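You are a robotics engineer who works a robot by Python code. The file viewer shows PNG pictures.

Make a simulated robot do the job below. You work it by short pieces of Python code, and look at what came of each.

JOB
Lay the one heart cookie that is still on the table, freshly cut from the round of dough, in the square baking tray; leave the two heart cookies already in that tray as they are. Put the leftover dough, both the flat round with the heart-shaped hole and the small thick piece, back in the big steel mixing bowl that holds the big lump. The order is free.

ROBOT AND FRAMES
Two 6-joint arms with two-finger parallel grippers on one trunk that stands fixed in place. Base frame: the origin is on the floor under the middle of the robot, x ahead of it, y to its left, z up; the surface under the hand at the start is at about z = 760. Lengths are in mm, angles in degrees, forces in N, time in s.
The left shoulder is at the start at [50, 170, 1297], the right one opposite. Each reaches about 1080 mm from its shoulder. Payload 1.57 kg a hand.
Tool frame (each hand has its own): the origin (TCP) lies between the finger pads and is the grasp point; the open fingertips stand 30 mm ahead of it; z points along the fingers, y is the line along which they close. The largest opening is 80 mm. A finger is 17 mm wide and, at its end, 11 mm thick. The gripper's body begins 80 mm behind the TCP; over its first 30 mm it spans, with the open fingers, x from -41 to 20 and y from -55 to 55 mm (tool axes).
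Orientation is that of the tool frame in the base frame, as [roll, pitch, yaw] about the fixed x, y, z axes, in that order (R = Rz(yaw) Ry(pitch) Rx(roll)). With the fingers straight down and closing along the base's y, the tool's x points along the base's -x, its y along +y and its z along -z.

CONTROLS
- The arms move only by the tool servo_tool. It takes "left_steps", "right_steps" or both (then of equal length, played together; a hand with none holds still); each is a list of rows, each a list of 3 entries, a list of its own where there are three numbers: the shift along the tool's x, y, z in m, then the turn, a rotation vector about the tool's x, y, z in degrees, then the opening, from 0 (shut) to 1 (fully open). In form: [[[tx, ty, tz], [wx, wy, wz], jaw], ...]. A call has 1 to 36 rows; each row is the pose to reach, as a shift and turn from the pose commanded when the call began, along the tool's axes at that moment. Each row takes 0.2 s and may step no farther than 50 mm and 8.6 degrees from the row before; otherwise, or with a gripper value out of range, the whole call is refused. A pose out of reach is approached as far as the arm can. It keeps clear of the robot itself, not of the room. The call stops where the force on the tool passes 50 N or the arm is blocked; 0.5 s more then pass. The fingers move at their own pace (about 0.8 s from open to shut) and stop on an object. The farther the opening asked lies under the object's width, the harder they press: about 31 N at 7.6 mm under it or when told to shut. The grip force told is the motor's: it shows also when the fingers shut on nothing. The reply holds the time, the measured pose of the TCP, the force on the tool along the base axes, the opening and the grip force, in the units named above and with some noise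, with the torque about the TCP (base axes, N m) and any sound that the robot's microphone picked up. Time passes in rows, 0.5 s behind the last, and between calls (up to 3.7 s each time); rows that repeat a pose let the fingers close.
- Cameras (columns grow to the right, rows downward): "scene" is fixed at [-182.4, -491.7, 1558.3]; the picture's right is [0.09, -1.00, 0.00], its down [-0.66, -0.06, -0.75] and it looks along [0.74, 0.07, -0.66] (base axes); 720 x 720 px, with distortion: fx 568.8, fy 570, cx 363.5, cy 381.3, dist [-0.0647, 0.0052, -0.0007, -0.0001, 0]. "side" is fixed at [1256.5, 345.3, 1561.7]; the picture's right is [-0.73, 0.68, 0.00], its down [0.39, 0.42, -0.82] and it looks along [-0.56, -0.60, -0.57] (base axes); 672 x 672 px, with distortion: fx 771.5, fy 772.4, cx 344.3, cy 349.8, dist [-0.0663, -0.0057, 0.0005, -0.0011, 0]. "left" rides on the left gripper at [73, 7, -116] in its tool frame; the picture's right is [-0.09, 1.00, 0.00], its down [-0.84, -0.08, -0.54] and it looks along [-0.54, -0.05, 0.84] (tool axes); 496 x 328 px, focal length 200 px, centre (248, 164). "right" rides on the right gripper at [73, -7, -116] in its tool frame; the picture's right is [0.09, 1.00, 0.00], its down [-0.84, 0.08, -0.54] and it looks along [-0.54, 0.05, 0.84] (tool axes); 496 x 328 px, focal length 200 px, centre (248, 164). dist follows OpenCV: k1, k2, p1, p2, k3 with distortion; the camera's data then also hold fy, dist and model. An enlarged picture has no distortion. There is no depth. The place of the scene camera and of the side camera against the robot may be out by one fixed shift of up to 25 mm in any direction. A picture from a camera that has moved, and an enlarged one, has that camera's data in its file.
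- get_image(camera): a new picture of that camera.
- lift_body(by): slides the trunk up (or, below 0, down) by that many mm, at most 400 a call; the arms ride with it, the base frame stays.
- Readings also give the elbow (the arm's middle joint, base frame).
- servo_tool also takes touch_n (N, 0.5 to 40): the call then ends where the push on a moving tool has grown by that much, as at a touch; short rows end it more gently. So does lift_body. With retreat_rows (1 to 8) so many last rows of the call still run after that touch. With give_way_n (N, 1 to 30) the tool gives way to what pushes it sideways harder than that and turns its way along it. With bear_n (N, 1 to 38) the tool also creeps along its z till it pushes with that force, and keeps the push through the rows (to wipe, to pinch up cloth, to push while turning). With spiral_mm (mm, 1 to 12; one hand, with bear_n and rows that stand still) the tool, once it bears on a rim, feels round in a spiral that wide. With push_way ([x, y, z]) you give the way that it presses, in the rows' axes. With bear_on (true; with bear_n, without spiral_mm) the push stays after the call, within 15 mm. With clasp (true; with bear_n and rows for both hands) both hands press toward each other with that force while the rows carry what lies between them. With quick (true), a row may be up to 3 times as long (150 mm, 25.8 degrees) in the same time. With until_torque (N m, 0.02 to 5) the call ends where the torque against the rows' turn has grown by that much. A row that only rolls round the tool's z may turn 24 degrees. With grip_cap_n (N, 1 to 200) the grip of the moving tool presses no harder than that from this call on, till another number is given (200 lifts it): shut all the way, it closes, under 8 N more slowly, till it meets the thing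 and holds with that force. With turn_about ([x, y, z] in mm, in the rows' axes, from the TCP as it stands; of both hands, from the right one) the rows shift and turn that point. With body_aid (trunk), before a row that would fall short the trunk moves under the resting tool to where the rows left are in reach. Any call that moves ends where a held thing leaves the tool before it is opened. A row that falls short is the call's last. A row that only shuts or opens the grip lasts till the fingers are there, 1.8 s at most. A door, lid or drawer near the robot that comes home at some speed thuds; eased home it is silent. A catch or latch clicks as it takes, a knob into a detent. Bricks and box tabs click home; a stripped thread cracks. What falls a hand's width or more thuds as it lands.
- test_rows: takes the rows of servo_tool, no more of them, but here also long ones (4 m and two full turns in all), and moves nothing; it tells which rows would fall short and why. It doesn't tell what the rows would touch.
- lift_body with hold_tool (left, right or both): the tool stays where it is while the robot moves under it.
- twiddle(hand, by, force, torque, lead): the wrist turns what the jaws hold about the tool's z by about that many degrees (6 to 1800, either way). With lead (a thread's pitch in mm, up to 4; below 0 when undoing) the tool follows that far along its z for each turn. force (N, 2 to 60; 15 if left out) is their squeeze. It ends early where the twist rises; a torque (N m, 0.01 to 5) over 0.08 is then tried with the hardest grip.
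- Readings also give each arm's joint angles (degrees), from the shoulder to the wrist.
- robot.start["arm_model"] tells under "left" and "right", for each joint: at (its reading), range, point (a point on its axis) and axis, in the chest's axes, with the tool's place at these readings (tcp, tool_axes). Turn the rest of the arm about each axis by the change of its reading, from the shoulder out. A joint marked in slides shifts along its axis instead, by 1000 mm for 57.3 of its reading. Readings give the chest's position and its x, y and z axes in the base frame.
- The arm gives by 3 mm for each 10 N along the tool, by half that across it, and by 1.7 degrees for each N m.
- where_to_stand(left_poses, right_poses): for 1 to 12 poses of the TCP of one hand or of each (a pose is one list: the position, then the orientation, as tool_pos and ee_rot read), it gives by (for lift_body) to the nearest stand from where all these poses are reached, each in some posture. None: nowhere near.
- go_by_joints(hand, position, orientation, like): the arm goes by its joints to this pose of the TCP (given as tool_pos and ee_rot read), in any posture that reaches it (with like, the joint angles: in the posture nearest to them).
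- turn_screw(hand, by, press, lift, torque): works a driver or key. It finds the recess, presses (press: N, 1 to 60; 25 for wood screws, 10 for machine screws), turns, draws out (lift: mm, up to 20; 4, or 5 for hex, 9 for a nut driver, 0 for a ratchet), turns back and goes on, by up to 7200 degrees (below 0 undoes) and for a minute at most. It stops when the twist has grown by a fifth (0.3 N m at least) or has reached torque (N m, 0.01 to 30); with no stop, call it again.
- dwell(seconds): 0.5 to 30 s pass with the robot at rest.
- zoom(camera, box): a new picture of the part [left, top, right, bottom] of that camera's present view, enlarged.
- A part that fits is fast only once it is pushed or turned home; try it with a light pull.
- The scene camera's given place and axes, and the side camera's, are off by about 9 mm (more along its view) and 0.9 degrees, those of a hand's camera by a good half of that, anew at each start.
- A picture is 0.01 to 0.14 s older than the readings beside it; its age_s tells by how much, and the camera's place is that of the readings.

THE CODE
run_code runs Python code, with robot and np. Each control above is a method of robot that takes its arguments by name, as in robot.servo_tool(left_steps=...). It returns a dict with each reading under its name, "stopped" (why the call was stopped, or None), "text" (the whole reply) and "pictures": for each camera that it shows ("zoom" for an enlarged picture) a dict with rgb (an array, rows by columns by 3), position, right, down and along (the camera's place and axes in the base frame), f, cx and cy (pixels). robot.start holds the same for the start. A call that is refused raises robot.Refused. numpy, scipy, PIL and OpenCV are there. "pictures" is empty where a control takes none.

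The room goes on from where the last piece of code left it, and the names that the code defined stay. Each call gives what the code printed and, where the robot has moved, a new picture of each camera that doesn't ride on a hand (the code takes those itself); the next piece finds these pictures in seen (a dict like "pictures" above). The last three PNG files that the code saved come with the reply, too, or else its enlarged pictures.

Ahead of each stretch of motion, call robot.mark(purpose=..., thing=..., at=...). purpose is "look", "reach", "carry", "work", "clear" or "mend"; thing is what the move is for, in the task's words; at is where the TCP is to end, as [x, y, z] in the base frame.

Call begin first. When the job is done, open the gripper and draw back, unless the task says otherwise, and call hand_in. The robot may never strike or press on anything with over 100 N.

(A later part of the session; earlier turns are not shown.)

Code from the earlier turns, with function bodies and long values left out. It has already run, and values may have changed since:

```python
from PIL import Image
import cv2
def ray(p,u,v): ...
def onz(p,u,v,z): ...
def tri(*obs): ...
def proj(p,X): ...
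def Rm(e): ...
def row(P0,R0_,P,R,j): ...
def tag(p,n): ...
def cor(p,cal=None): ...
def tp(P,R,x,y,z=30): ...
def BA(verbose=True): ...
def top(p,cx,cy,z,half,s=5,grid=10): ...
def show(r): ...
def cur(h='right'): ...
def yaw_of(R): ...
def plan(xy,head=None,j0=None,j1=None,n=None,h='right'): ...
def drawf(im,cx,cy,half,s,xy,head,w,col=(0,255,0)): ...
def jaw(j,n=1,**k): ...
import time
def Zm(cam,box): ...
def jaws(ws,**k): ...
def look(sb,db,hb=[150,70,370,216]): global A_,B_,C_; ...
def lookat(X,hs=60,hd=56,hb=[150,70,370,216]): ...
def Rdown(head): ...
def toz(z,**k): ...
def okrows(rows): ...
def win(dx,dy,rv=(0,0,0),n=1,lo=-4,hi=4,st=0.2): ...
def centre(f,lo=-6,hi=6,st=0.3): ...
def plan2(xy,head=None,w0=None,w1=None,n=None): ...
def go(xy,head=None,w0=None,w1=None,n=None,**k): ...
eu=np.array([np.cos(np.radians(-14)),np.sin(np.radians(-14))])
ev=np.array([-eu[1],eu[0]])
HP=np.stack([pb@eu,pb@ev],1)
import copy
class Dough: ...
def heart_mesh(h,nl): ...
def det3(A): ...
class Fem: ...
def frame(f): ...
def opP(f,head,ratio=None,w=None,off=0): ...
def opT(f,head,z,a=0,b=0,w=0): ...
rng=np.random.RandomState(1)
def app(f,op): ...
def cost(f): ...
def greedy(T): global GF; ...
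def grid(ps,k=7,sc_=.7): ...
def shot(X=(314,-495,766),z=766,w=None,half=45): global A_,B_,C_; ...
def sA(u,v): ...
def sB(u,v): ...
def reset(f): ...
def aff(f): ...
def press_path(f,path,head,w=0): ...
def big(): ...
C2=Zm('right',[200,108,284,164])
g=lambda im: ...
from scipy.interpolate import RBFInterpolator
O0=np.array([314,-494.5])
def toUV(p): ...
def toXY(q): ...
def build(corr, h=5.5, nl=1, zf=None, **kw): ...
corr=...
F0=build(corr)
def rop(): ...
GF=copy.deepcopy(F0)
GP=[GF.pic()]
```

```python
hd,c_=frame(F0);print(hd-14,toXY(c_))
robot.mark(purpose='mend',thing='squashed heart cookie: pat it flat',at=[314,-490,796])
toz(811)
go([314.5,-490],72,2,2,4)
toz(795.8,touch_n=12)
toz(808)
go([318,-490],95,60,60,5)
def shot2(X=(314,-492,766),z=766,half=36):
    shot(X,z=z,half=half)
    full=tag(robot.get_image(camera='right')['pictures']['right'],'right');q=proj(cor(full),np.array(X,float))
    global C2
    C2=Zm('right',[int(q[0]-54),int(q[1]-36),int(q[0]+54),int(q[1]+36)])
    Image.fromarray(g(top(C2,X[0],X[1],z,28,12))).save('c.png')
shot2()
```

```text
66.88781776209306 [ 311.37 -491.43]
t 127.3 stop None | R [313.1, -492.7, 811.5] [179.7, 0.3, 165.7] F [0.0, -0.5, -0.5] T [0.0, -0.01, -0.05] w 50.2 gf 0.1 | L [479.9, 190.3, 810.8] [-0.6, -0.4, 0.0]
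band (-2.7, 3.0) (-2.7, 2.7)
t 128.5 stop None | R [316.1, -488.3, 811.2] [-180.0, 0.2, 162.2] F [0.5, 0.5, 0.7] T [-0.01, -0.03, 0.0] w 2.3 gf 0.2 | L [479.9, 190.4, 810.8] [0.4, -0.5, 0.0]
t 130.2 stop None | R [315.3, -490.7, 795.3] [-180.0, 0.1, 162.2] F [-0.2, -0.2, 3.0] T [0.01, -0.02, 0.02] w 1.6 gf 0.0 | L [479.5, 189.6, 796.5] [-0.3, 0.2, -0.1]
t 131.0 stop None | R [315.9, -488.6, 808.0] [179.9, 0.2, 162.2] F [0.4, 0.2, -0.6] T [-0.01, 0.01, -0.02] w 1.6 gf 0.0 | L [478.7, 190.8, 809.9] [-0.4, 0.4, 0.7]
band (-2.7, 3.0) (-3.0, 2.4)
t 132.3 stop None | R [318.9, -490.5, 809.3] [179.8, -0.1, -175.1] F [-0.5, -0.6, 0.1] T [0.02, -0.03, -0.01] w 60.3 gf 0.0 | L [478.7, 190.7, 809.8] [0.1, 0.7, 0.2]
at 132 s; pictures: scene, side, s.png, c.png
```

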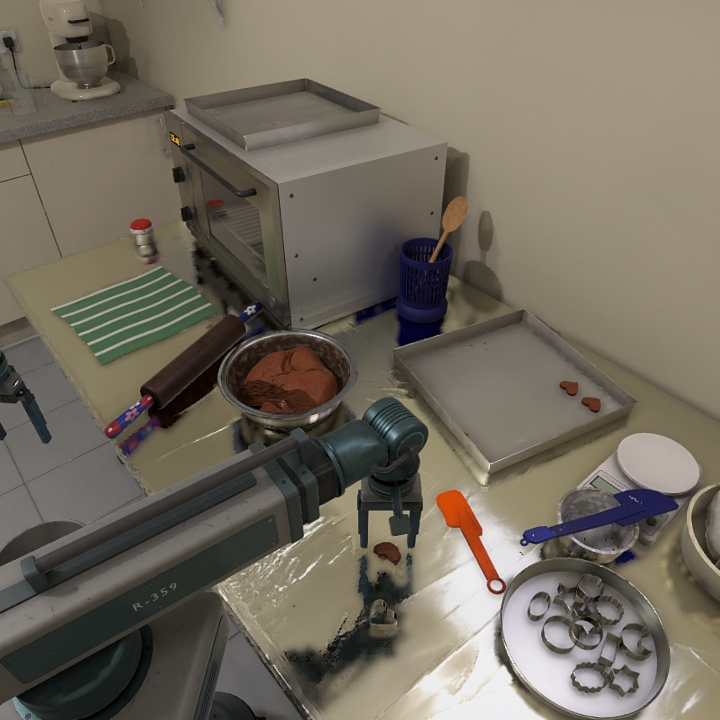

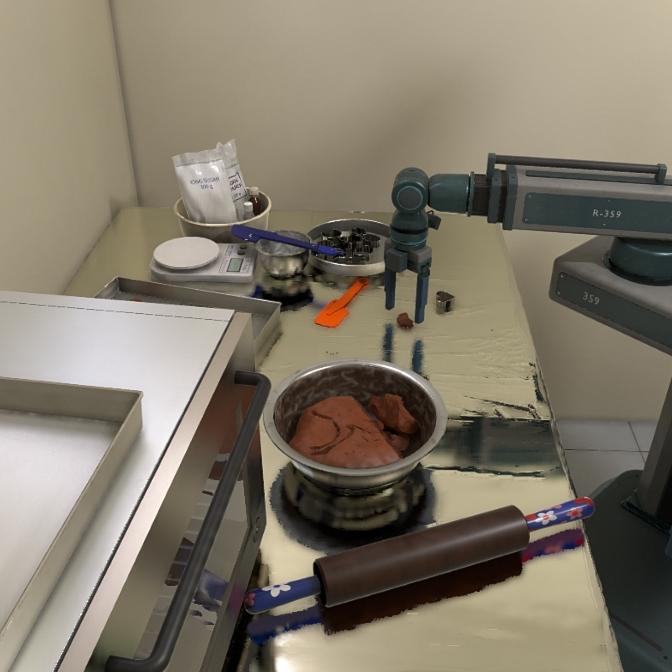

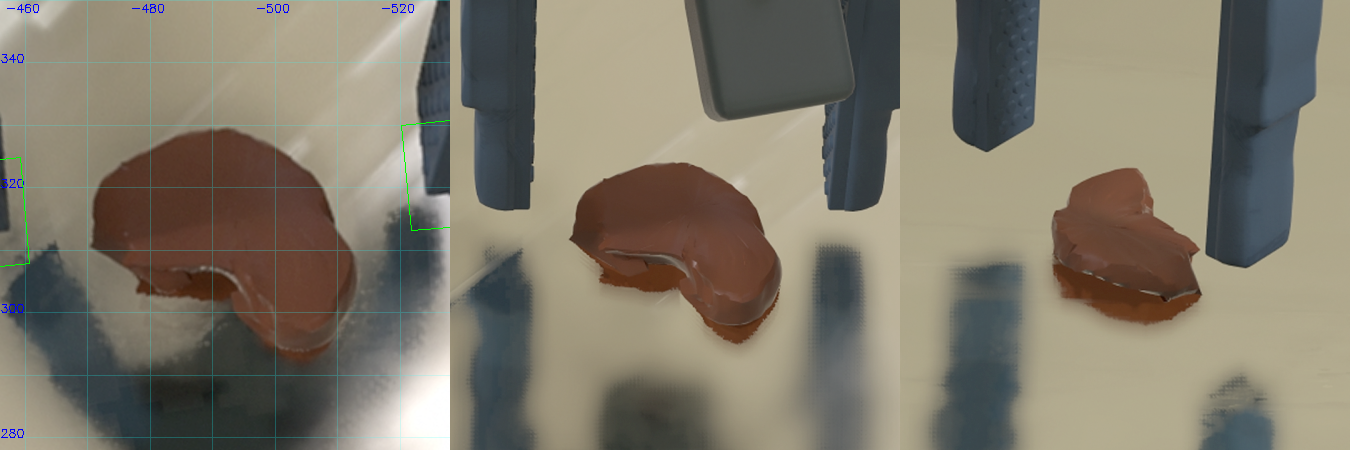

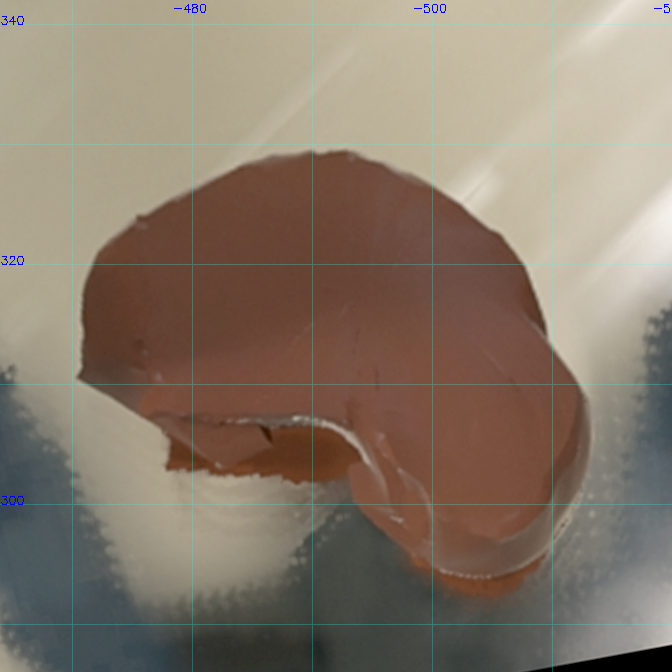

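```python
corr={0:(308.5,-474.5),2:(313,-471),4:(321,-472),5:(325,-478),7:(329.3,-491),9:(326,-501),11:(320,-507.5),12:(314,-509),14:(306,-513),16:(297,-509),17:(295.5,-504),18:(299,-498),19:(303,-495),20:(307.5,-491),21:(307,-484)}
F0=build(corr,zf=lambda p:7.3+4.5*np.clip(((p-[312,-499])@np.array([-.7,-.7]))/7,0,1))
def run(f,op):
    # ops in base axes: ('P',x,y,head,w) / ('T',x,y,head,z)
    q=toUV(op[1:3]);hd=op[3]+14
    if op[0]=='P':
        e=np.array([np.cos(np.radians(hd)),np.sin(np.radians(hd))]);n=np.array([-e[1],e[0]]);p=(f.M@f.x)[:,:2]-q;k=np.abs(p@n)<9
        if not k.any(): return f
        w0=2*np.abs(p[k]@e).max()+1
        if w0>op[4]+.5: f.pinch(q[0],q[1],hd,w0,op[4],z=0.0)
    elif op[0]=='T':
        if f.x[:,2].max()>op[4]: f.press(q[0],q[1],hd,op[4],1.5)
    return f
def outline(f,s=3):
    im=np.zeros((80*s,80*s),np.uint8);c=f.x[:,:2].mean(0)
    for t in f.x[f.F][:,:,:2]: cv2.fillConvexPoly(im,((t-c+40)*s*8).astype('i4'),1,shift=3)
    return im,c
def iou(f,s=3):
    im,c=outline(f,s);a=f.x[:,:2]-c;b=f.x0[:,:2]-f.x0[:,:2].mean(0)
    th=np.arctan2((b[:,0]*a[:,1]-b[:,1]*a[:,0]).sum(),(a*b).sum());best=0
    ys,xs=np.nonzero(im);cc=np.array([xs.mean(),ys.mean()])/s;M=cv2.moments(HP.astype('f4'));h0=HP-[M['m10']/M['m00'],M['m01']/M['m00']]
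    k=np.sqrt(im.sum()/s/s/830)
    for d in np.radians(np.arange(-16,17,4)):
        t=th+d;R=np.array([[np.cos(t),-np.sin(t)],[np.sin(t),np.cos(t)]]);m=np.zeros_like(im);cv2.fillPoly(m,[((k*h0@R.T+cc)*s*8).astype('i4')],1,shift=3)
        best=max(best,(m&im).sum()/(m|im).sum())
    return best
def cost2(f): return cost(f)+12*(1-iou(f))
def evalseq(f0,seq,states=None,start=0):
    st=states[:start+1] if states else [f0]
    for op in seq[start:]: st.append(run(copy.deepcopy(st[-1]),op))
    return (cost2(st[-1]) if np.isfinite(st[-1].x).all() else 99),st
def optimise(T):
    global SEQ,BC,STS
    t0=time.time();n=0
    while time.time()-t0<T:
        i=rng.randint(len(SEQ));s=[list(o) for o in SEQ];o=s[i];a=rng.choice([.5,1,2])
        for j,sg in ((1,2.5),(2,2.5),(3,12),(4,2.5 if o[0]=='P' else .7)):
            if rng.rand()<.6: o[j]=round(o[j]+rng.normal()*sg*a,1)
        o[4]=max(o[4],12 if o[0]=='P' else 4)
        try: c,st=evalseq(F0,s,STS,i)
        except Exception: continue
        n+=1
        if c<BC: SEQ,BC,STS=s,c,st
    print(n,SEQ,round(BC,2),round(STS[-1].err(),2),round(iou(STS[-1]),3))
SEQ=[['P',323,-490,92,21],['P',318,-492,72,19],['T',312,-494,160,6.5],['P',315,-492,72,22],['T',310,-494,160,6.5]]
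BC,STS=evalseq(F0,SEQ);print(BC)
optimise(170);grid([s.pic() for s in STS],6,.75)
```

```text
mean height 6.374736899818903
6.114310611464312
116 [['P', np.float64(323.8), np.float64(-493.4), np.float64(72.8), np.float64(25.4)], ['P', np.float64(317.4), np.float64(-493.7), np.float64(86.3), np.float64(19.5)], ['T', np.float64(309.8), np.float64(-495.9), np.float64(135.4), np.float64(6.7)], ['P', np.float64(318.6), np.float64(-505.6), np.float64(65.8), np.float64(23.6)], ['T', np.float64(309.0), np.float64(-494.8), np.float64(156.6), np.float64(5.8)]] 3.08 1.79 0.92
at 132 s; pictures: a.png
```

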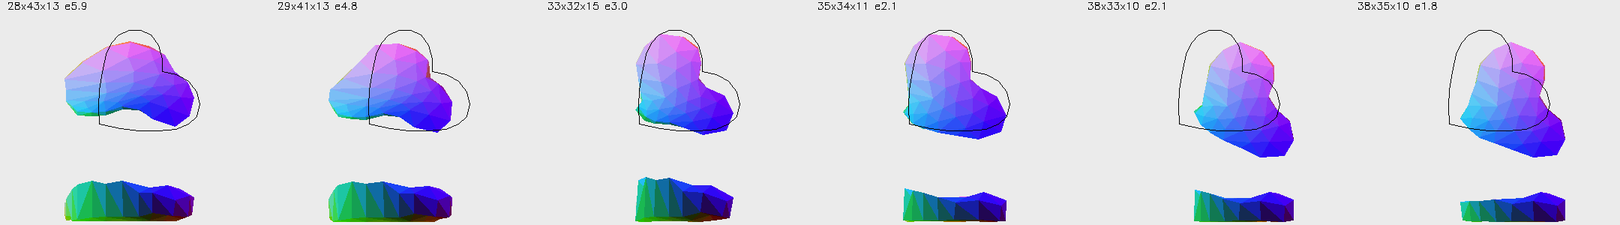

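```python
def squeeze(xy,w_open,w,hold=3):
    P,R=cur();d=R.T@np.array([xy[0]-P[0],xy[1]-P[1],0.]);d[2]=0
    if np.linalg.norm(d)<1: d[:]=0
    t=[float(v)/1000 for v in d];z=[0,0,0]
    rows=[[t,z,(w_open+w)/2/80],[t,z,w/80]]+[[t,z,w/80]]*hold
    return show(robot.servo_tool(right_steps=rows,grip_cap_n=7))
robot.mark(purpose='mend',thing='squashed heart cookie: pinch its lobe back',at=[323.8,-493.4,792])
go([323.8,-493.4],73,54,54,4)
toz(792,touch_n=4)
squeeze([323.8,-493.4],54,25.5)
shot2();im1=np.array(Image.open('c.png'))
jaws([54],grip_cap_n=200)
shot2();Image.fromarray(cv2.resize(np.hstack([im1,np.array(Image.open('c.png'))]),None,fx=.75,fy=.75,interpolation=cv2.INTER_AREA)).save('c.png')
```

```text
band (-2.7, 3.0) (-2.1, 2.7)
t 133.6 stop None | R [323.5, -495.0, 809.5] [-179.9, 0.2, 163.1] F [0.4, 0.0, 0.2] T [-0.02, -0.01, -0.02] w 54.1 gf 0.0 | L [478.7, 190.8, 809.8] [0.3, 0.0, -0.4]
t 135.2 stop None | R [323.1, -494.1, 790.8] [180.0, 0.2, 163.1] F [0.5, 0.3, 0.8] T [-0.01, -0.06, 0.0] w 54.1 gf 0.1 | L [478.4, 189.8, 791.7] [0.2, -0.4, 1.1]
t 138.2 stop None | R [322.8, -493.8, 790.9] [180.0, -0.2, 163.1] F [0.1, -0.8, 0.5] T [0.01, 0.03, 0.01] w 25.0 gf 0.5 | L [479.4, 190.4, 791.5] [-0.9, -0.2, -0.7]
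t 139.2 stop None | R [323.3, -494.1, 790.9] [180.0, -0.2, 163.1] F [0.1, -0.1, -0.8] T [0.03, 0.01, 0.0] w 54.0 gf 0.1 | L [479.4, 190.4, 791.5] [-0.3, 0.3, 0.4]
at 139 s; pictures: scene, side, s.png, c.png
```

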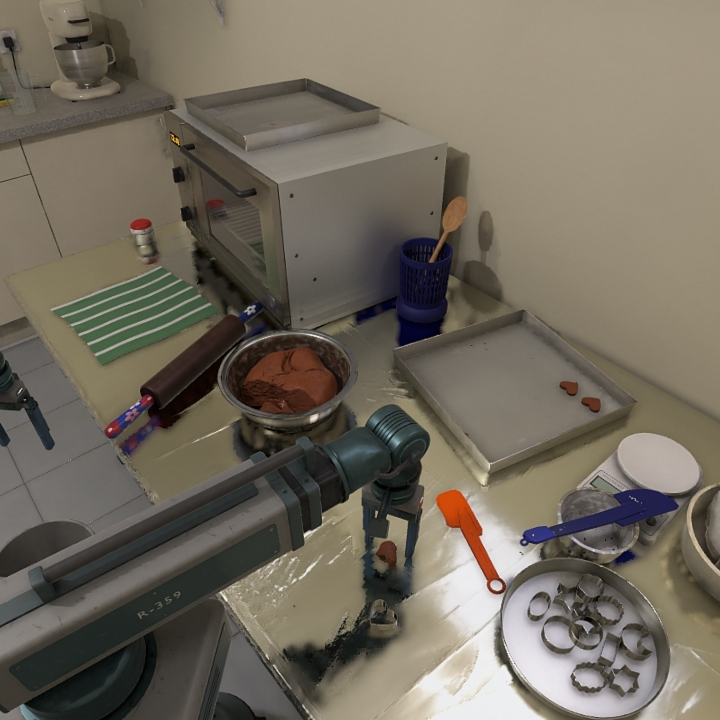

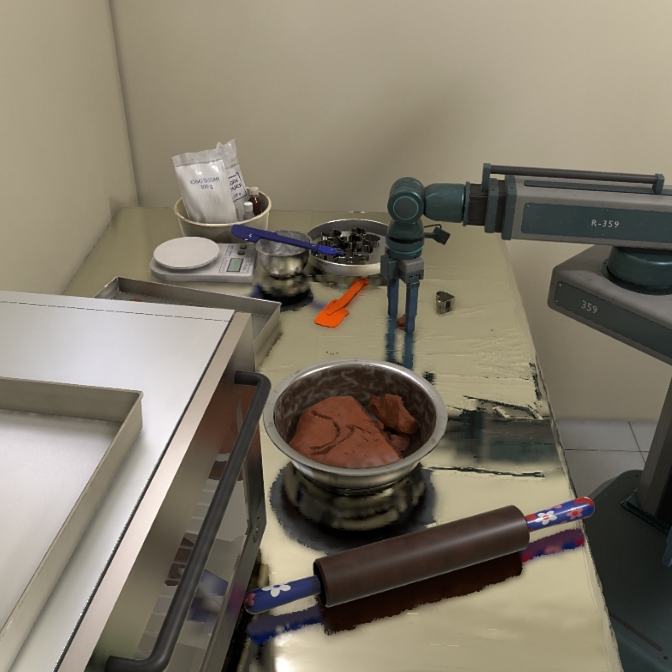

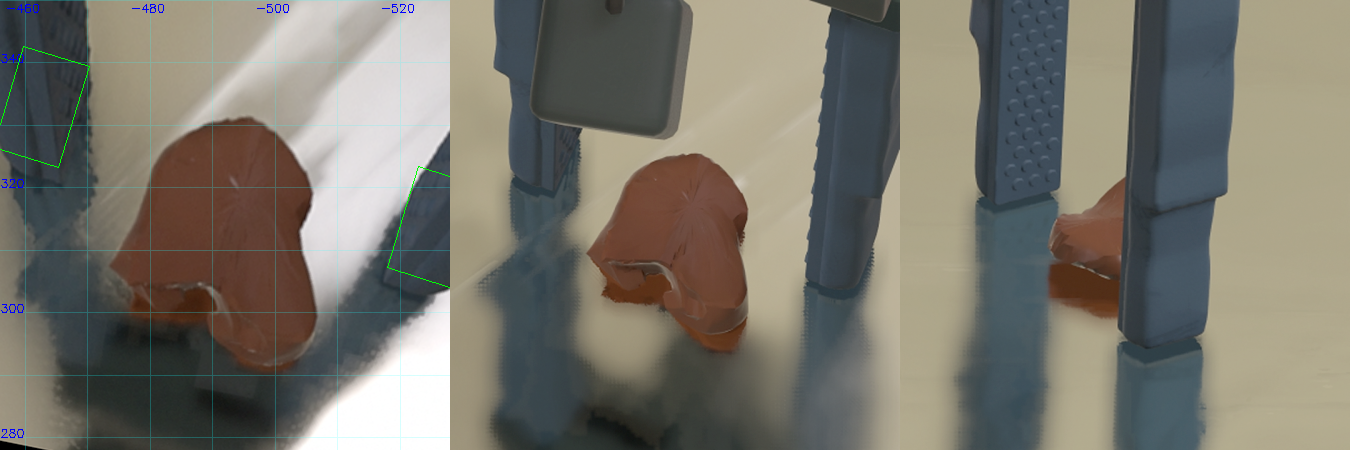

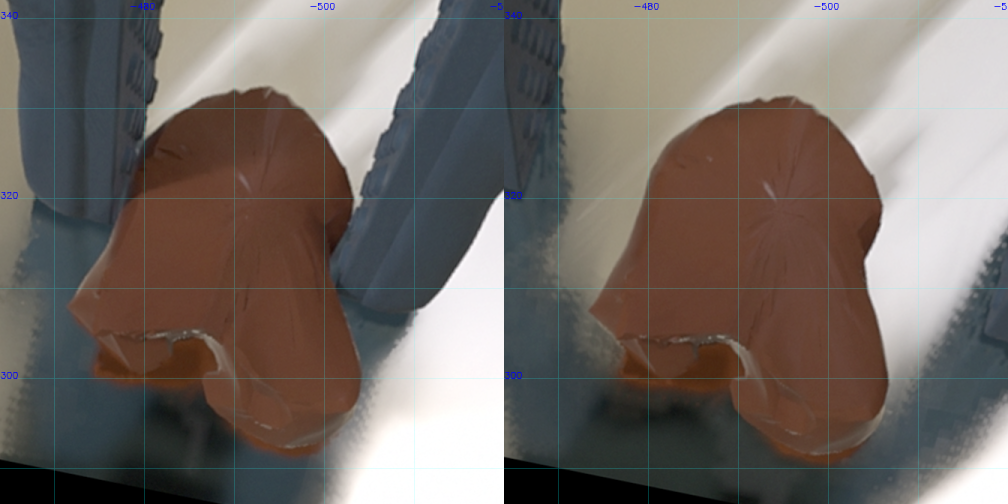

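```python
corr={0:(305.5,-475),1:(310,-476),3:(318,-479.5),5:(326,-483),7:(330.5,-494),9:(327,-501.5),11:(319,-506),12:(312,-504),14:(302,-506),16:(294,-504.5),17:(292.5,-499),18:(295,-493.5),19:(299.5,-490.5),20:(304,-488),21:(303.5,-483)}
F0=build(corr,zf=lambda p:8.3+4.2*np.clip(((p-[312,-494])@np.array([-.8,-.6]))/9,0,1))
print(cost2(F0),F0.err(),iou(F0))
SEQ=[['T',303,-497,20,6.5],['P',315,-491,80,21],['T',310,-490,90,6.5],['P',312,-492,60,24]]
BC,STS=evalseq(F0,SEQ);print(BC)
def optimise(T):
    global SEQ,BC,STS
    t0=time.time();n=0
    while time.time()-t0<T:
        i=rng.randint(len(SEQ));s=[list(o) for o in SEQ];o=s[i];a=rng.choice([.5,1,2])
        for j,sg in ((1,2.5),(2,2.5),(3,12),(4,2.5 if o[0]=='P' else .7)):
            if rng.rand()<.6: o[j]=round(float(o[j]+rng.normal()*sg*a),1)
        o[4]=max(o[4],12 if o[0]=='P' else 4)
        try: c,st=evalseq(F0,s,STS,i)
        except Exception: continue
        n+=1
        if c<BC: SEQ,BC,STS=s,c,st
    print(n,SEQ,round(BC,2),round(STS[-1].err(),2),round(iou(STS[-1]),3))
optimise(140);pa=[s.pic() for s in STS];SA=(SEQ,BC,STS)
SEQ=[['P',315,-491,85,19],['T',304,-496,40,6.3],['P',317,-491,80,21],['T',313,-490,160,6.5]]
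BC,STS=evalseq(F0,SEQ);optimise(140)
grid(pa+[s.pic() for s in STS],5,.75)
```

```text
mean height 6.974346909764363
5.837631350574432 3.4149242909355433 0.8524247491638796
4.961667469119646
120 [['T', 305.8, -479.2, 50.0, 5.8], ['P', 318.7, -490.5, 83.9, 20.4], ['T', 306.1, -488.1, 68.1, 6.9], ['P', 319.4, -493.5, 59.9, 25.8]] 3.3 2.1 0.921
145 [['P', 316.9, -492.7, 90.8, 19.5], ['T', 303.7, -487.2, 33.4, 6.0], ['P', 325.6, -496.3, 57.4, 19.3], ['T', 311.9, -475.5, 148.7, 6.5]] 3.11 1.98 0.931
at 139 s; pictures: a.png
```

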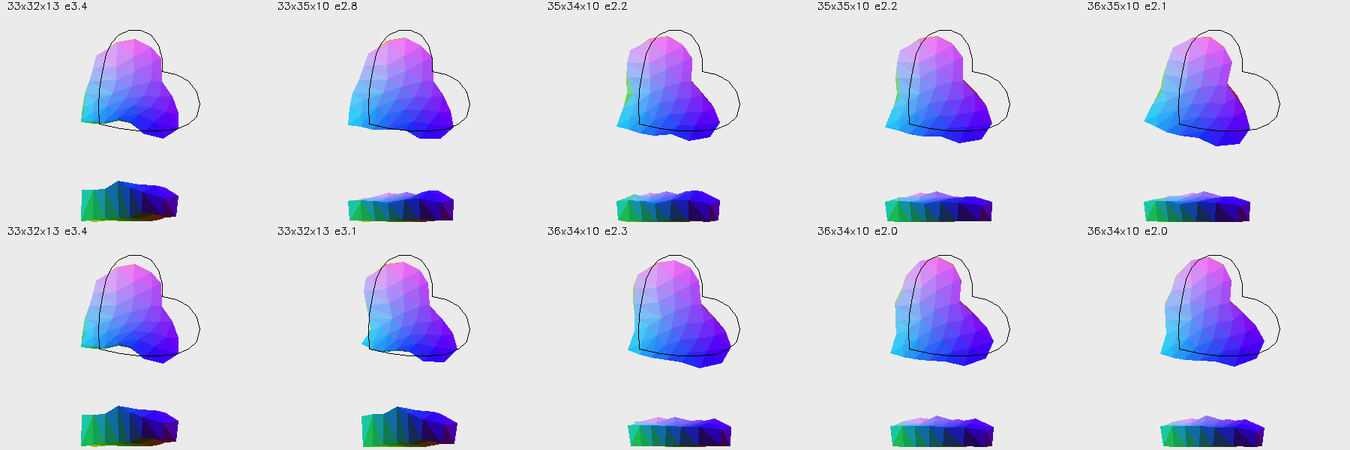

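```python
robot.mark(purpose='mend',thing='squashed heart cookie: pinch its notch back',at=[317,-492.5,791])
go([317.3,-492.5],91,54,54,4,touch_n=10)
squeeze([317.3,-492.5],44,20)
shot2();im1=np.array(Image.open('c.png'))
jaws([44],grip_cap_n=200)
toz(809)
shot2();Image.fromarray(cv2.resize(np.hstack([im1,np.array(Image.open('c.png'))]),None,fx=.75,fy=.75,interpolation=cv2.INTER_AREA)).save('c.png')
```

```text
band (-2.7, 3.0) (-2.7, 2.7)
t 140.4 stop None | R [316.3, -493.3, 791.5] [-179.9, 0.2, -179.1] F [-0.4, -0.6, 0.7] T [0.01, -0.02, 0.04] w 54.0 gf 0.1 | L [479.4, 190.4, 791.5] [0.0, 0.2, 0.8]
t 143.8 stop None | R [318.9, -491.4, 791.7] [179.7, 0.3, -179.0] F [0.9, 0.4, 0.1] T [0.01, 0.01, 0.0] w 19.4 gf 0.0 | L [479.4, 190.4, 791.5] [-0.4, 0.2, 0.4]
t 144.7 stop None | R [319.3, -490.9, 792.0] [-179.8, 0.3, -179.0] F [0.7, -0.1, 0.0] T [-0.02, 0.0, -0.04] w 44.2 gf 0.2 | L [479.4, 190.4, 791.5] [-0.2, 0.2, 0.3]
t 145.5 stop None | R [318.4, -491.4, 809.2] [-179.8, 0.3, -179.0] F [0.2, -0.1, 0.0] T [0.03, 0.0, 0.01] w 44.2 gf 0.1 | L [479.8, 190.7, 808.9] [0.4, -0.1, 0.9]
at 146 s; pictures: scene, side, s.png, c.png
```

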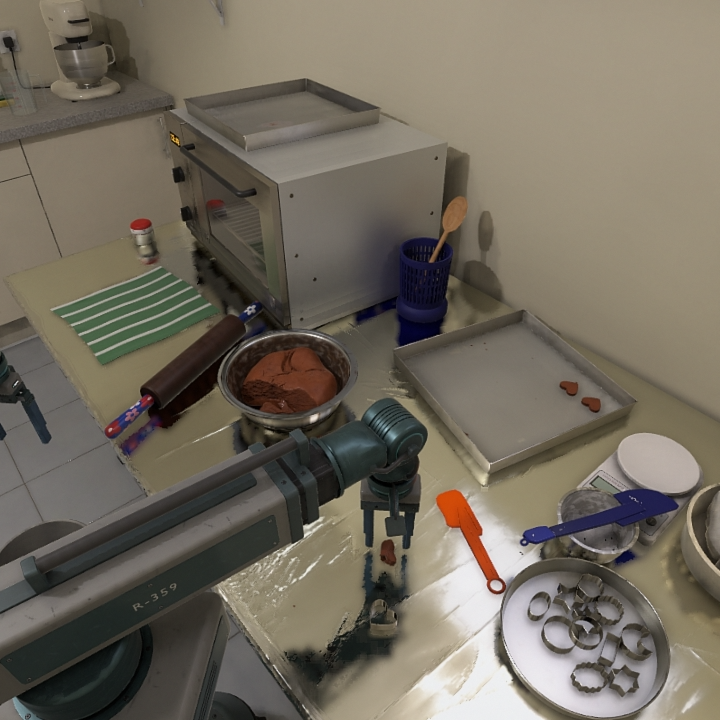

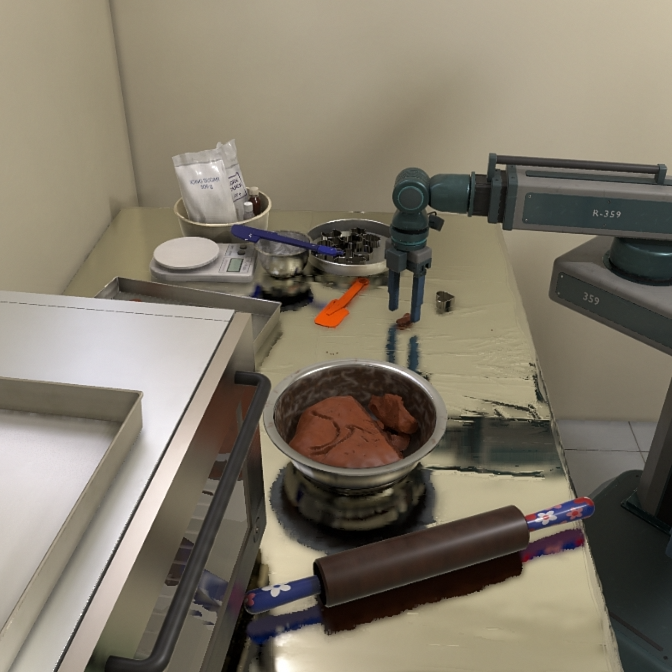

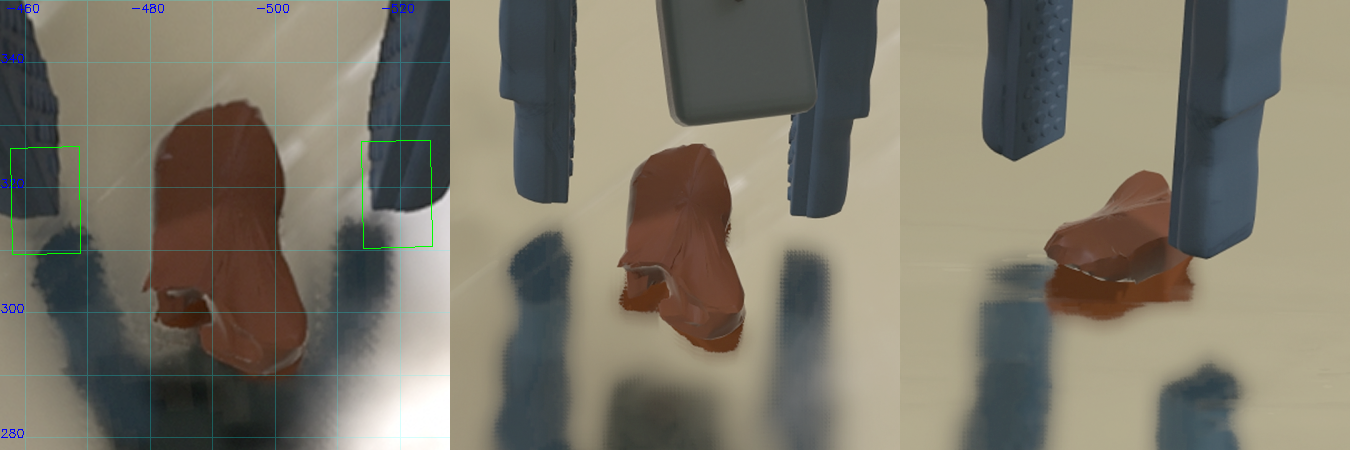

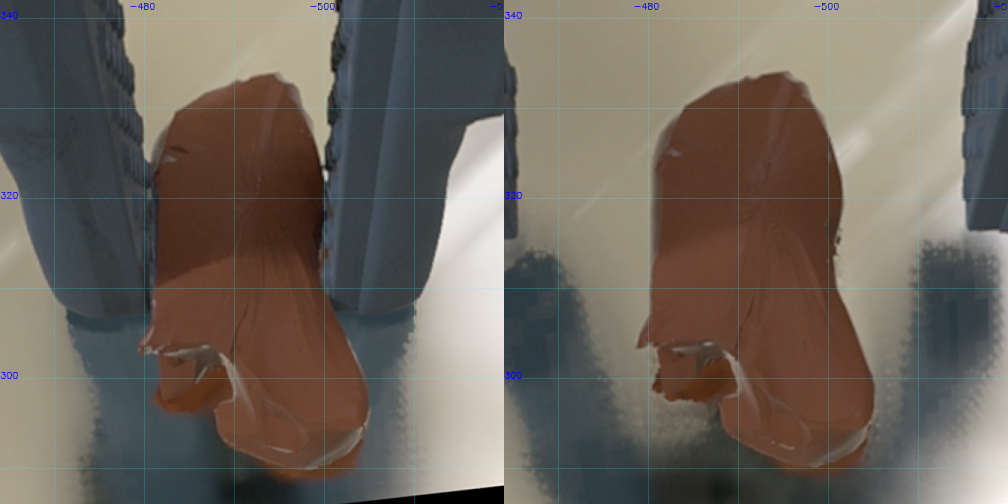

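```python
import inspect
cA={0:(308.5,-474.5),2:(313,-471),4:(321,-472),5:(325,-478),7:(329.3,-491),9:(326,-501),11:(320,-507.5),12:(314,-509),14:(306,-513),16:(297,-509),17:(295.5,-504),18:(299,-498),19:(303,-495),20:(307.5,-491),21:(307,-484)}
zA=lambda p:7.3+4.5*np.clip(((p-[312,-499])@np.array([-.7,-.7]))/7,0,1)
cB=dict(corr);zB=lambda p:8.3+4.2*np.clip(((p-[312,-494])@np.array([-.8,-.6]))/9,0,1)
cC={0:(302.5,-479.5),1:(308,-480.3),3:(319,-480.5),5:(328.5,-483),7:(333.5,-493.5),9:(329,-499),11:(319,-501.7),12:(311,-500.6),14:(301,-504.3),16:(292.5,-503.5),17:(291,-498),18:(292.5,-492),19:(297,-489),20:(302.5,-487.5),21:(302,-484)}
zC=lambda p:9.3+4.2*np.clip(((p-[312,-493])@np.array([-.9,-.4]))/10,0,1)
class FemN(Fem):
    sig=0
    def step(s,boxes,damp=0.998):
        dt=s.dt
        if s.k%20==0:
            ks=np.bincount(s.te.ravel(),np.repeat(s.V*(s.K+2*s.G)*(s.B**2).sum((1,2)),4),len(s.x));s.m=np.maximum(s.m0,ks*dt*dt*.6)
        if s.k%200==0:
            c=s.x[s.te].mean(1);W=np.exp(-((c[:,None]-c[None])**2).sum(-1)/2/s.sig**2)*s.V;s.W=W/W.sum(1)[:,None]
        s.k+=1
        D=(s.x[s.te[:,1:]]-s.x[s.te[:,:1]]).transpose(0,2,1);F=D@s.B
        cof=np.stack([np.cross(F[:,1],F[:,2]),np.cross(F[:,2],F[:,0]),np.cross(F[:,0],F[:,1])],1);J=(F[:,0]*cof[:,0]).sum(1)
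        P=s.G*F+(s.K*(J-1)-s.G)[:,None,None]*cof
        f=-(s.A@((s.B@P.transpose(0,2,1))*s.V[:,None,None]).reshape(-1,3))
        C=F.transpose(0,2,1)@F;t=np.trace(C,axis1=1,axis2=2)/3;E=(C/t[:,None,None]-np.eye(3))/2
        E=(s.W@E.reshape(-1,9)).reshape(-1,3,3);q=2*s.G*np.sqrt(1.5*(E*E).sum((1,2)))+1e-12
        g_=np.maximum(0,1-s.Y/q)*(dt/(dt+s.eta))*(J>.05)
        U=np.eye(3)-E*g_[:,None,None];s.B=s.B@(U/np.cbrt(det3(U))[:,None,None])
        f[:,2]-=9810*s.m0
        if boxes:
            p=s.M@s.x;pv=s.M@s.v;kc=0.25*s.m0[0]/dt/dt;fc=np.zeros_like(p)
            for c,Rb,hs,vb in boxes:
                qq=(p-c)@Rb;d=np.abs(qq)-hs;dm=d.max(1);k=np.nonzero(dm<0)[0]
                if len(k):
                    ax=d[k].argmax(1);nn=Rb.T[ax]*np.sign(qq[k,ax])[:,None];fn=-dm[k]*kc
                    r=pv[k]-vb;r-=(r*nn).sum(1)[:,None]*nn;rn=np.linalg.norm(r,axis=1)+1e-9
                    fc[k]+=nn*fn[:,None]-r*(np.minimum(s.muf*fn/rn,.3*s.m0[0]/dt))[:,None]
            f+=s.Mt@fc
        v=(s.v+dt*f/s.m[:,None])*damp
        dn=np.maximum(0,-(s.x[:,2]/dt+v[:,2]));v[:,2]+=dn;tn=np.hypot(v[:,0],v[:,1])+1e-9;v[:,:2]*=np.maximum(0,1-s.mut*dn/tn)[:,None]
        s.v=v;s.x=s.x+dt*v
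def buildN(c,zf,sig,h=5.5,**kw):
    f=build(c,h=h,zf=zf,**kw)
    if sig: f.__class__=FemN;f.sig=sig;f.k=0
    return f
def run(f,op):
    q=toUV(op[1:3]);hd=op[3]+14
    if op[0]=='P':
        e=np.array([np.cos(np.radians(hd)),np.sin(np.radians(hd))]);n=np.array([-e[1],e[0]]);p=(f.M@f.x)[:,:2]-q;k=np.abs(p@n)<9
        if not k.any(): return f
        w0=2*np.abs(p[k]@e).max()+1
        if w0>op[4]+.5: f.pinch(q[0],q[1],hd,w0,op[4],z=-5.0)
    elif op[0]=='T':
        if f.x[:,2].max()>op[4]: f.press(q[0],q[1],hd,op[4],1.5)
    return f
ps=[]
for sig,kw in ((0,{}),(4,{}),(7,{}),(11,{}),(7,dict(Y=.001)),(11,dict(Y=.001))):
    a,b,c=[buildN(cc,z,sig,**kw) for cc,z in ((cA,zA),(cB,zB),(cC,zC))]
    b1=run(copy.deepcopy(a),['P',322.8,-493.8,73,24.5]);c1=run(copy.deepcopy(b),['P',317.5,-491,91,18.8])
    e=lambda p,q:round(float(np.sqrt((((p.x-p.x.mean(0))-(q.x-q.x.mean(0)))[:,:2]**2).sum(1).mean())),2)
    print(sig,kw,e(b1,b),e(c1,c));ps.append(np.vstack([b1.pic(str(sig))[:200],c1.pic()[:200]]))
ps.append(np.vstack([b.pic('real')[:200],c.pic()[:200]]));grid(ps,7,.6)
```

```text
mean height 6.374736899818903
mean height 6.974346909764363
mean height 7.36141244351146
0 {} 3.67 1.54
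mean height 6.374736899818903
mean height 6.974346909764363
mean height 7.36141244351146
4 {} 3.73 1.51
mean height 6.374736899818903
mean height 6.974346909764363
mean height 7.36141244351146
7 {} 3.8 1.42
mean height 6.374736899818903
mean height 6.974346909764363
mean height 7.36141244351146
11 {} 3.85 1.25
mean height 6.374736899818903
mean height 6.974346909764363
mean height 7.36141244351146
7 {'Y': 0.001} 3.35 1.38
mean height 6.374736899818903
mean height 6.974346909764363
mean height 7.36141244351146
11 {'Y': 0.001} 3.27 1.37
at 146 s; pictures: a.png
```

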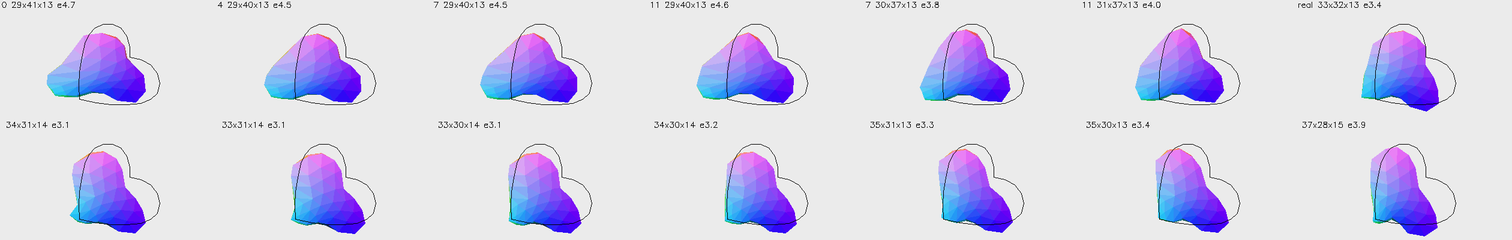

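```python
import io,contextlib
KW=dict(Y=.001,muf=2.)
def mk(c,z,sig=7):
    with contextlib.redirect_stdout(io.StringIO()): return buildN(c,z,sig,h=6,**KW)
a,b,c=mk(cA,zA),mk(cB,zB),mk(cC,zC)
print(e(run(copy.deepcopy(a),['P',322.8,-493.8,73,24.5]),b),e(run(copy.deepcopy(b),['P',317.5,-491,91,18.8]),c))
print('lobe top',[(z,onz(*sA(1146,171),z)[:2].round(1)) for z in (768,771,774,777)])
F0=c
SEQ=[['T',302,-494,60,6],['P',309,-492,170,34],['T',306,-494,80,6.3],['P',319,-494,75,21]]
BC,STS=evalseq(F0,SEQ);print(BC);optimise(280);grid([s.pic() for s in STS],5,.75)
```

```text
2.81 1.52
lobe top [(768, array([ 295.4, -504. ])), (771, array([ 299. , -500.7])), (774, array([ 302.7, -497.5])), (777, array([ 306.3, -494.2]))]
4.577778087841646
222 [['T', 302.0, -494, 58.0, 6], ['P', 309, -494.8, 170, 34.3], ['T', 303.0, -486.9, 123.3, 6.8], ['P', 324.7, -485.5, 67.4, 16.9]] 3.82 2.48 0.912
at 146 s; pictures: a.png
```

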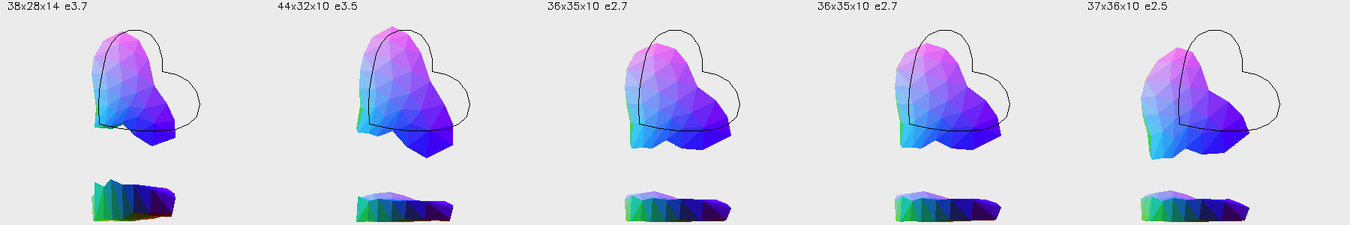

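```python
robot.mark(purpose='mend',thing='squashed heart cookie: pat the thick lobe flat',at=[301.5,-494,796])
go([301.5,-494],58,2,2,6)
r=toz(795.7,touch_n=12)
toz(807)
robot.mark(purpose='mend',thing='squashed heart cookie: pinch it back to its length',at=[309,-495,792])
go([309,-495],168,2,66)
shot2((311,-493,766))
```

```text
band (-2.7, 3.0) (-3.0, 2.1)
t 147.0 stop None | R [300.2, -494.6, 808.2] [-179.9, 0.2, 147.9] F [-0.3, 0.1, -0.1] T [0.0, -0.01, -0.01] w 2.8 gf 0.0 | L [479.7, 190.8, 808.9] [0.5, -0.1, 0.4]
t 148.7 stop None | R [301.6, -493.9, 795.3] [-179.9, 0.0, 148.0] F [-0.9, -0.4, 1.3] T [0.02, -0.05, -0.03] w 2.0 gf 0.1 | L [480.1, 190.3, 795.6] [-0.1, 0.0, 0.2]
t 149.4 stop None | R [302.3, -493.3, 808.6] [-179.9, 0.0, 148.0] F [0.4, 0.1, 0.0] T [0.04, -0.01, 0.03] w 2.0 gf 0.1 | L [479.5, 191.4, 808.5] [0.4, 0.1, 0.4]
band (-2.7, 3.0) (-2.1, 3.0)
t 153.5 stop None | R [308.9, -495.1, 808.2] [-180.0, 0.4, -102.3] F [0.5, -0.6, 0.1] T [-0.02, 0.01, -0.02] w 65.5 gf 0.1 | L [479.5, 191.5, 808.1] [-0.1, -0.2, 0.6]
at 154 s; pictures: scene, side, s.png, c.png
```

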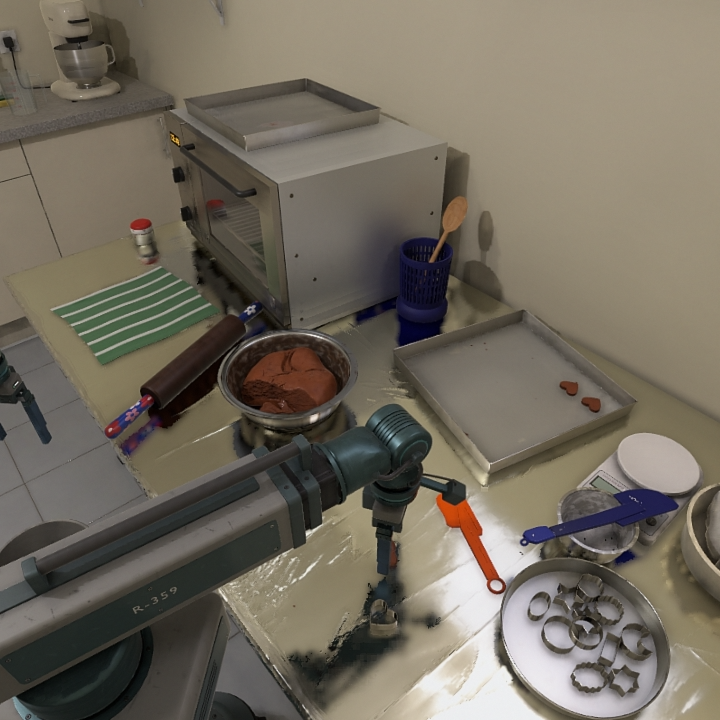

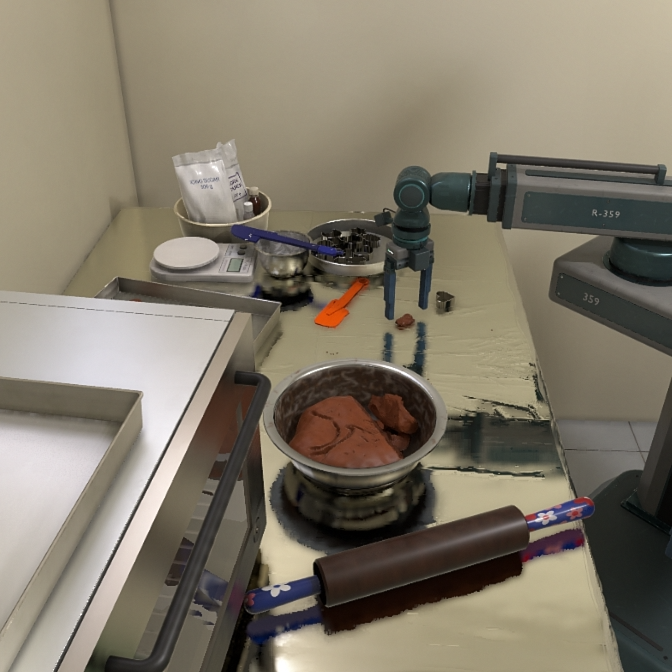

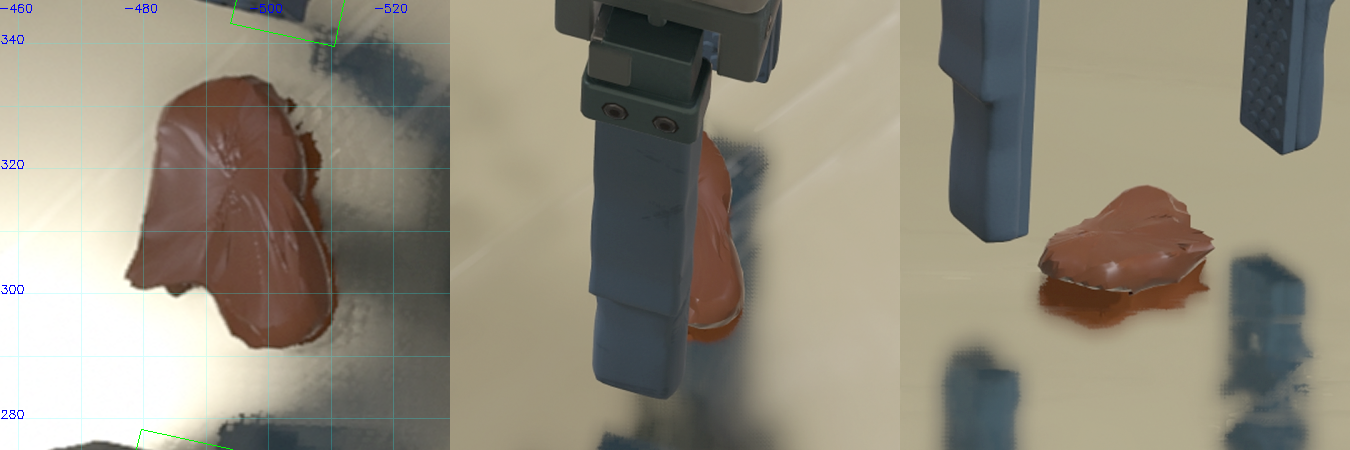

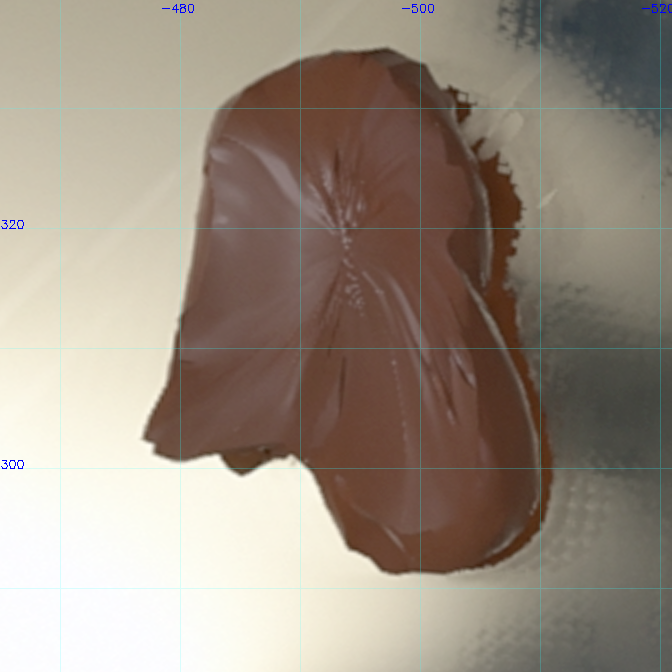

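```python
cD={0:(302,-477.8),1:(307,-479.7),3:(318,-482),5:(329,-484),6:(333,-488),7:(334.8,-496),9:(330,-502),11:(321,-504.3),12:(315.5,-503),13:(311,-506),14:(305,-507.5),16:(294,-506),17:(291.6,-501),18:(292.5,-496),19:(296.5,-493),20:(301,-489.5),21:(300,-485)}
zD=lambda p:np.full(len(p),8.8)
F0=mk(cD,zD);print(cost2(F0),F0.err(),iou(F0))
SEQ=[['P',313,-497,175,34],['T',311,-495,170,6.3]]
BC,STS=evalseq(F0,SEQ);print(BC);optimise(120);pa=[s.pic() for s in STS];SA=(SEQ,BC,STS)
grid(pa,3,1)
```

```text
5.58920820531662 3.0638675578485026 0.8283977757661968
4.949533340661254
190 [['P', 309.7, -503.8, 166.3, 25.3], ['T', 298.5, -491.2, 181.0, 6.4]] 3.38 2.16 0.927
at 154 s; pictures: a.png
```

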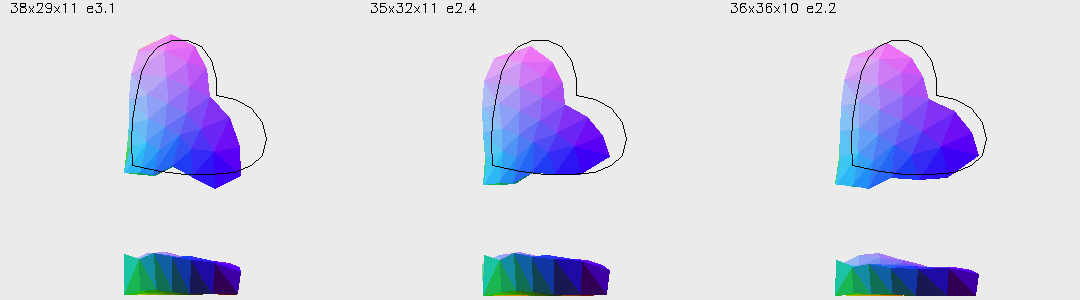

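```python
robot.mark(purpose='mend',thing='squashed heart cookie: push its lobes together',at=[311,-502,792])
go([311,-502],168,56,56,3)
toz(792,touch_n=4)
squeeze([311,-502],48,33,hold=0)
shot2((311,-495,766))
```

```text
band (-3.3, 2.4) (-3.0, 1.8)
t 154.6 stop None | R [309.7, -503.3, 807.4] [-179.9, -0.1, -101.7] F [0.1, 0.8, 1.0] T [-0.01, -0.02, 0.02] w 56.2 gf 0.0 | L [479.5, 191.5, 808.1] [-0.5, -0.5, -0.9]
t 156.3 stop None | R [311.9, -501.4, 792.0] [-179.9, -0.1, -101.7] F [-0.4, -0.8, 0.6] T [0.04, 0.02, 0.0] w 56.2 gf 0.0 | L [480.0, 189.9, 792.4] [-0.2, -0.4, -0.5]
t 158.5 stop None | R [309.1, -503.3, 793.0] [-179.8, 0.3, -101.8] F [-0.7, 0.3, -0.7] T [-0.01, -0.01, -0.01] w 32.4 gf 0.4 | L [480.0, 189.9, 792.4] [0.0, -1.0, -1.6]
at 159 s; pictures: scene, side, s.png, c.png
```

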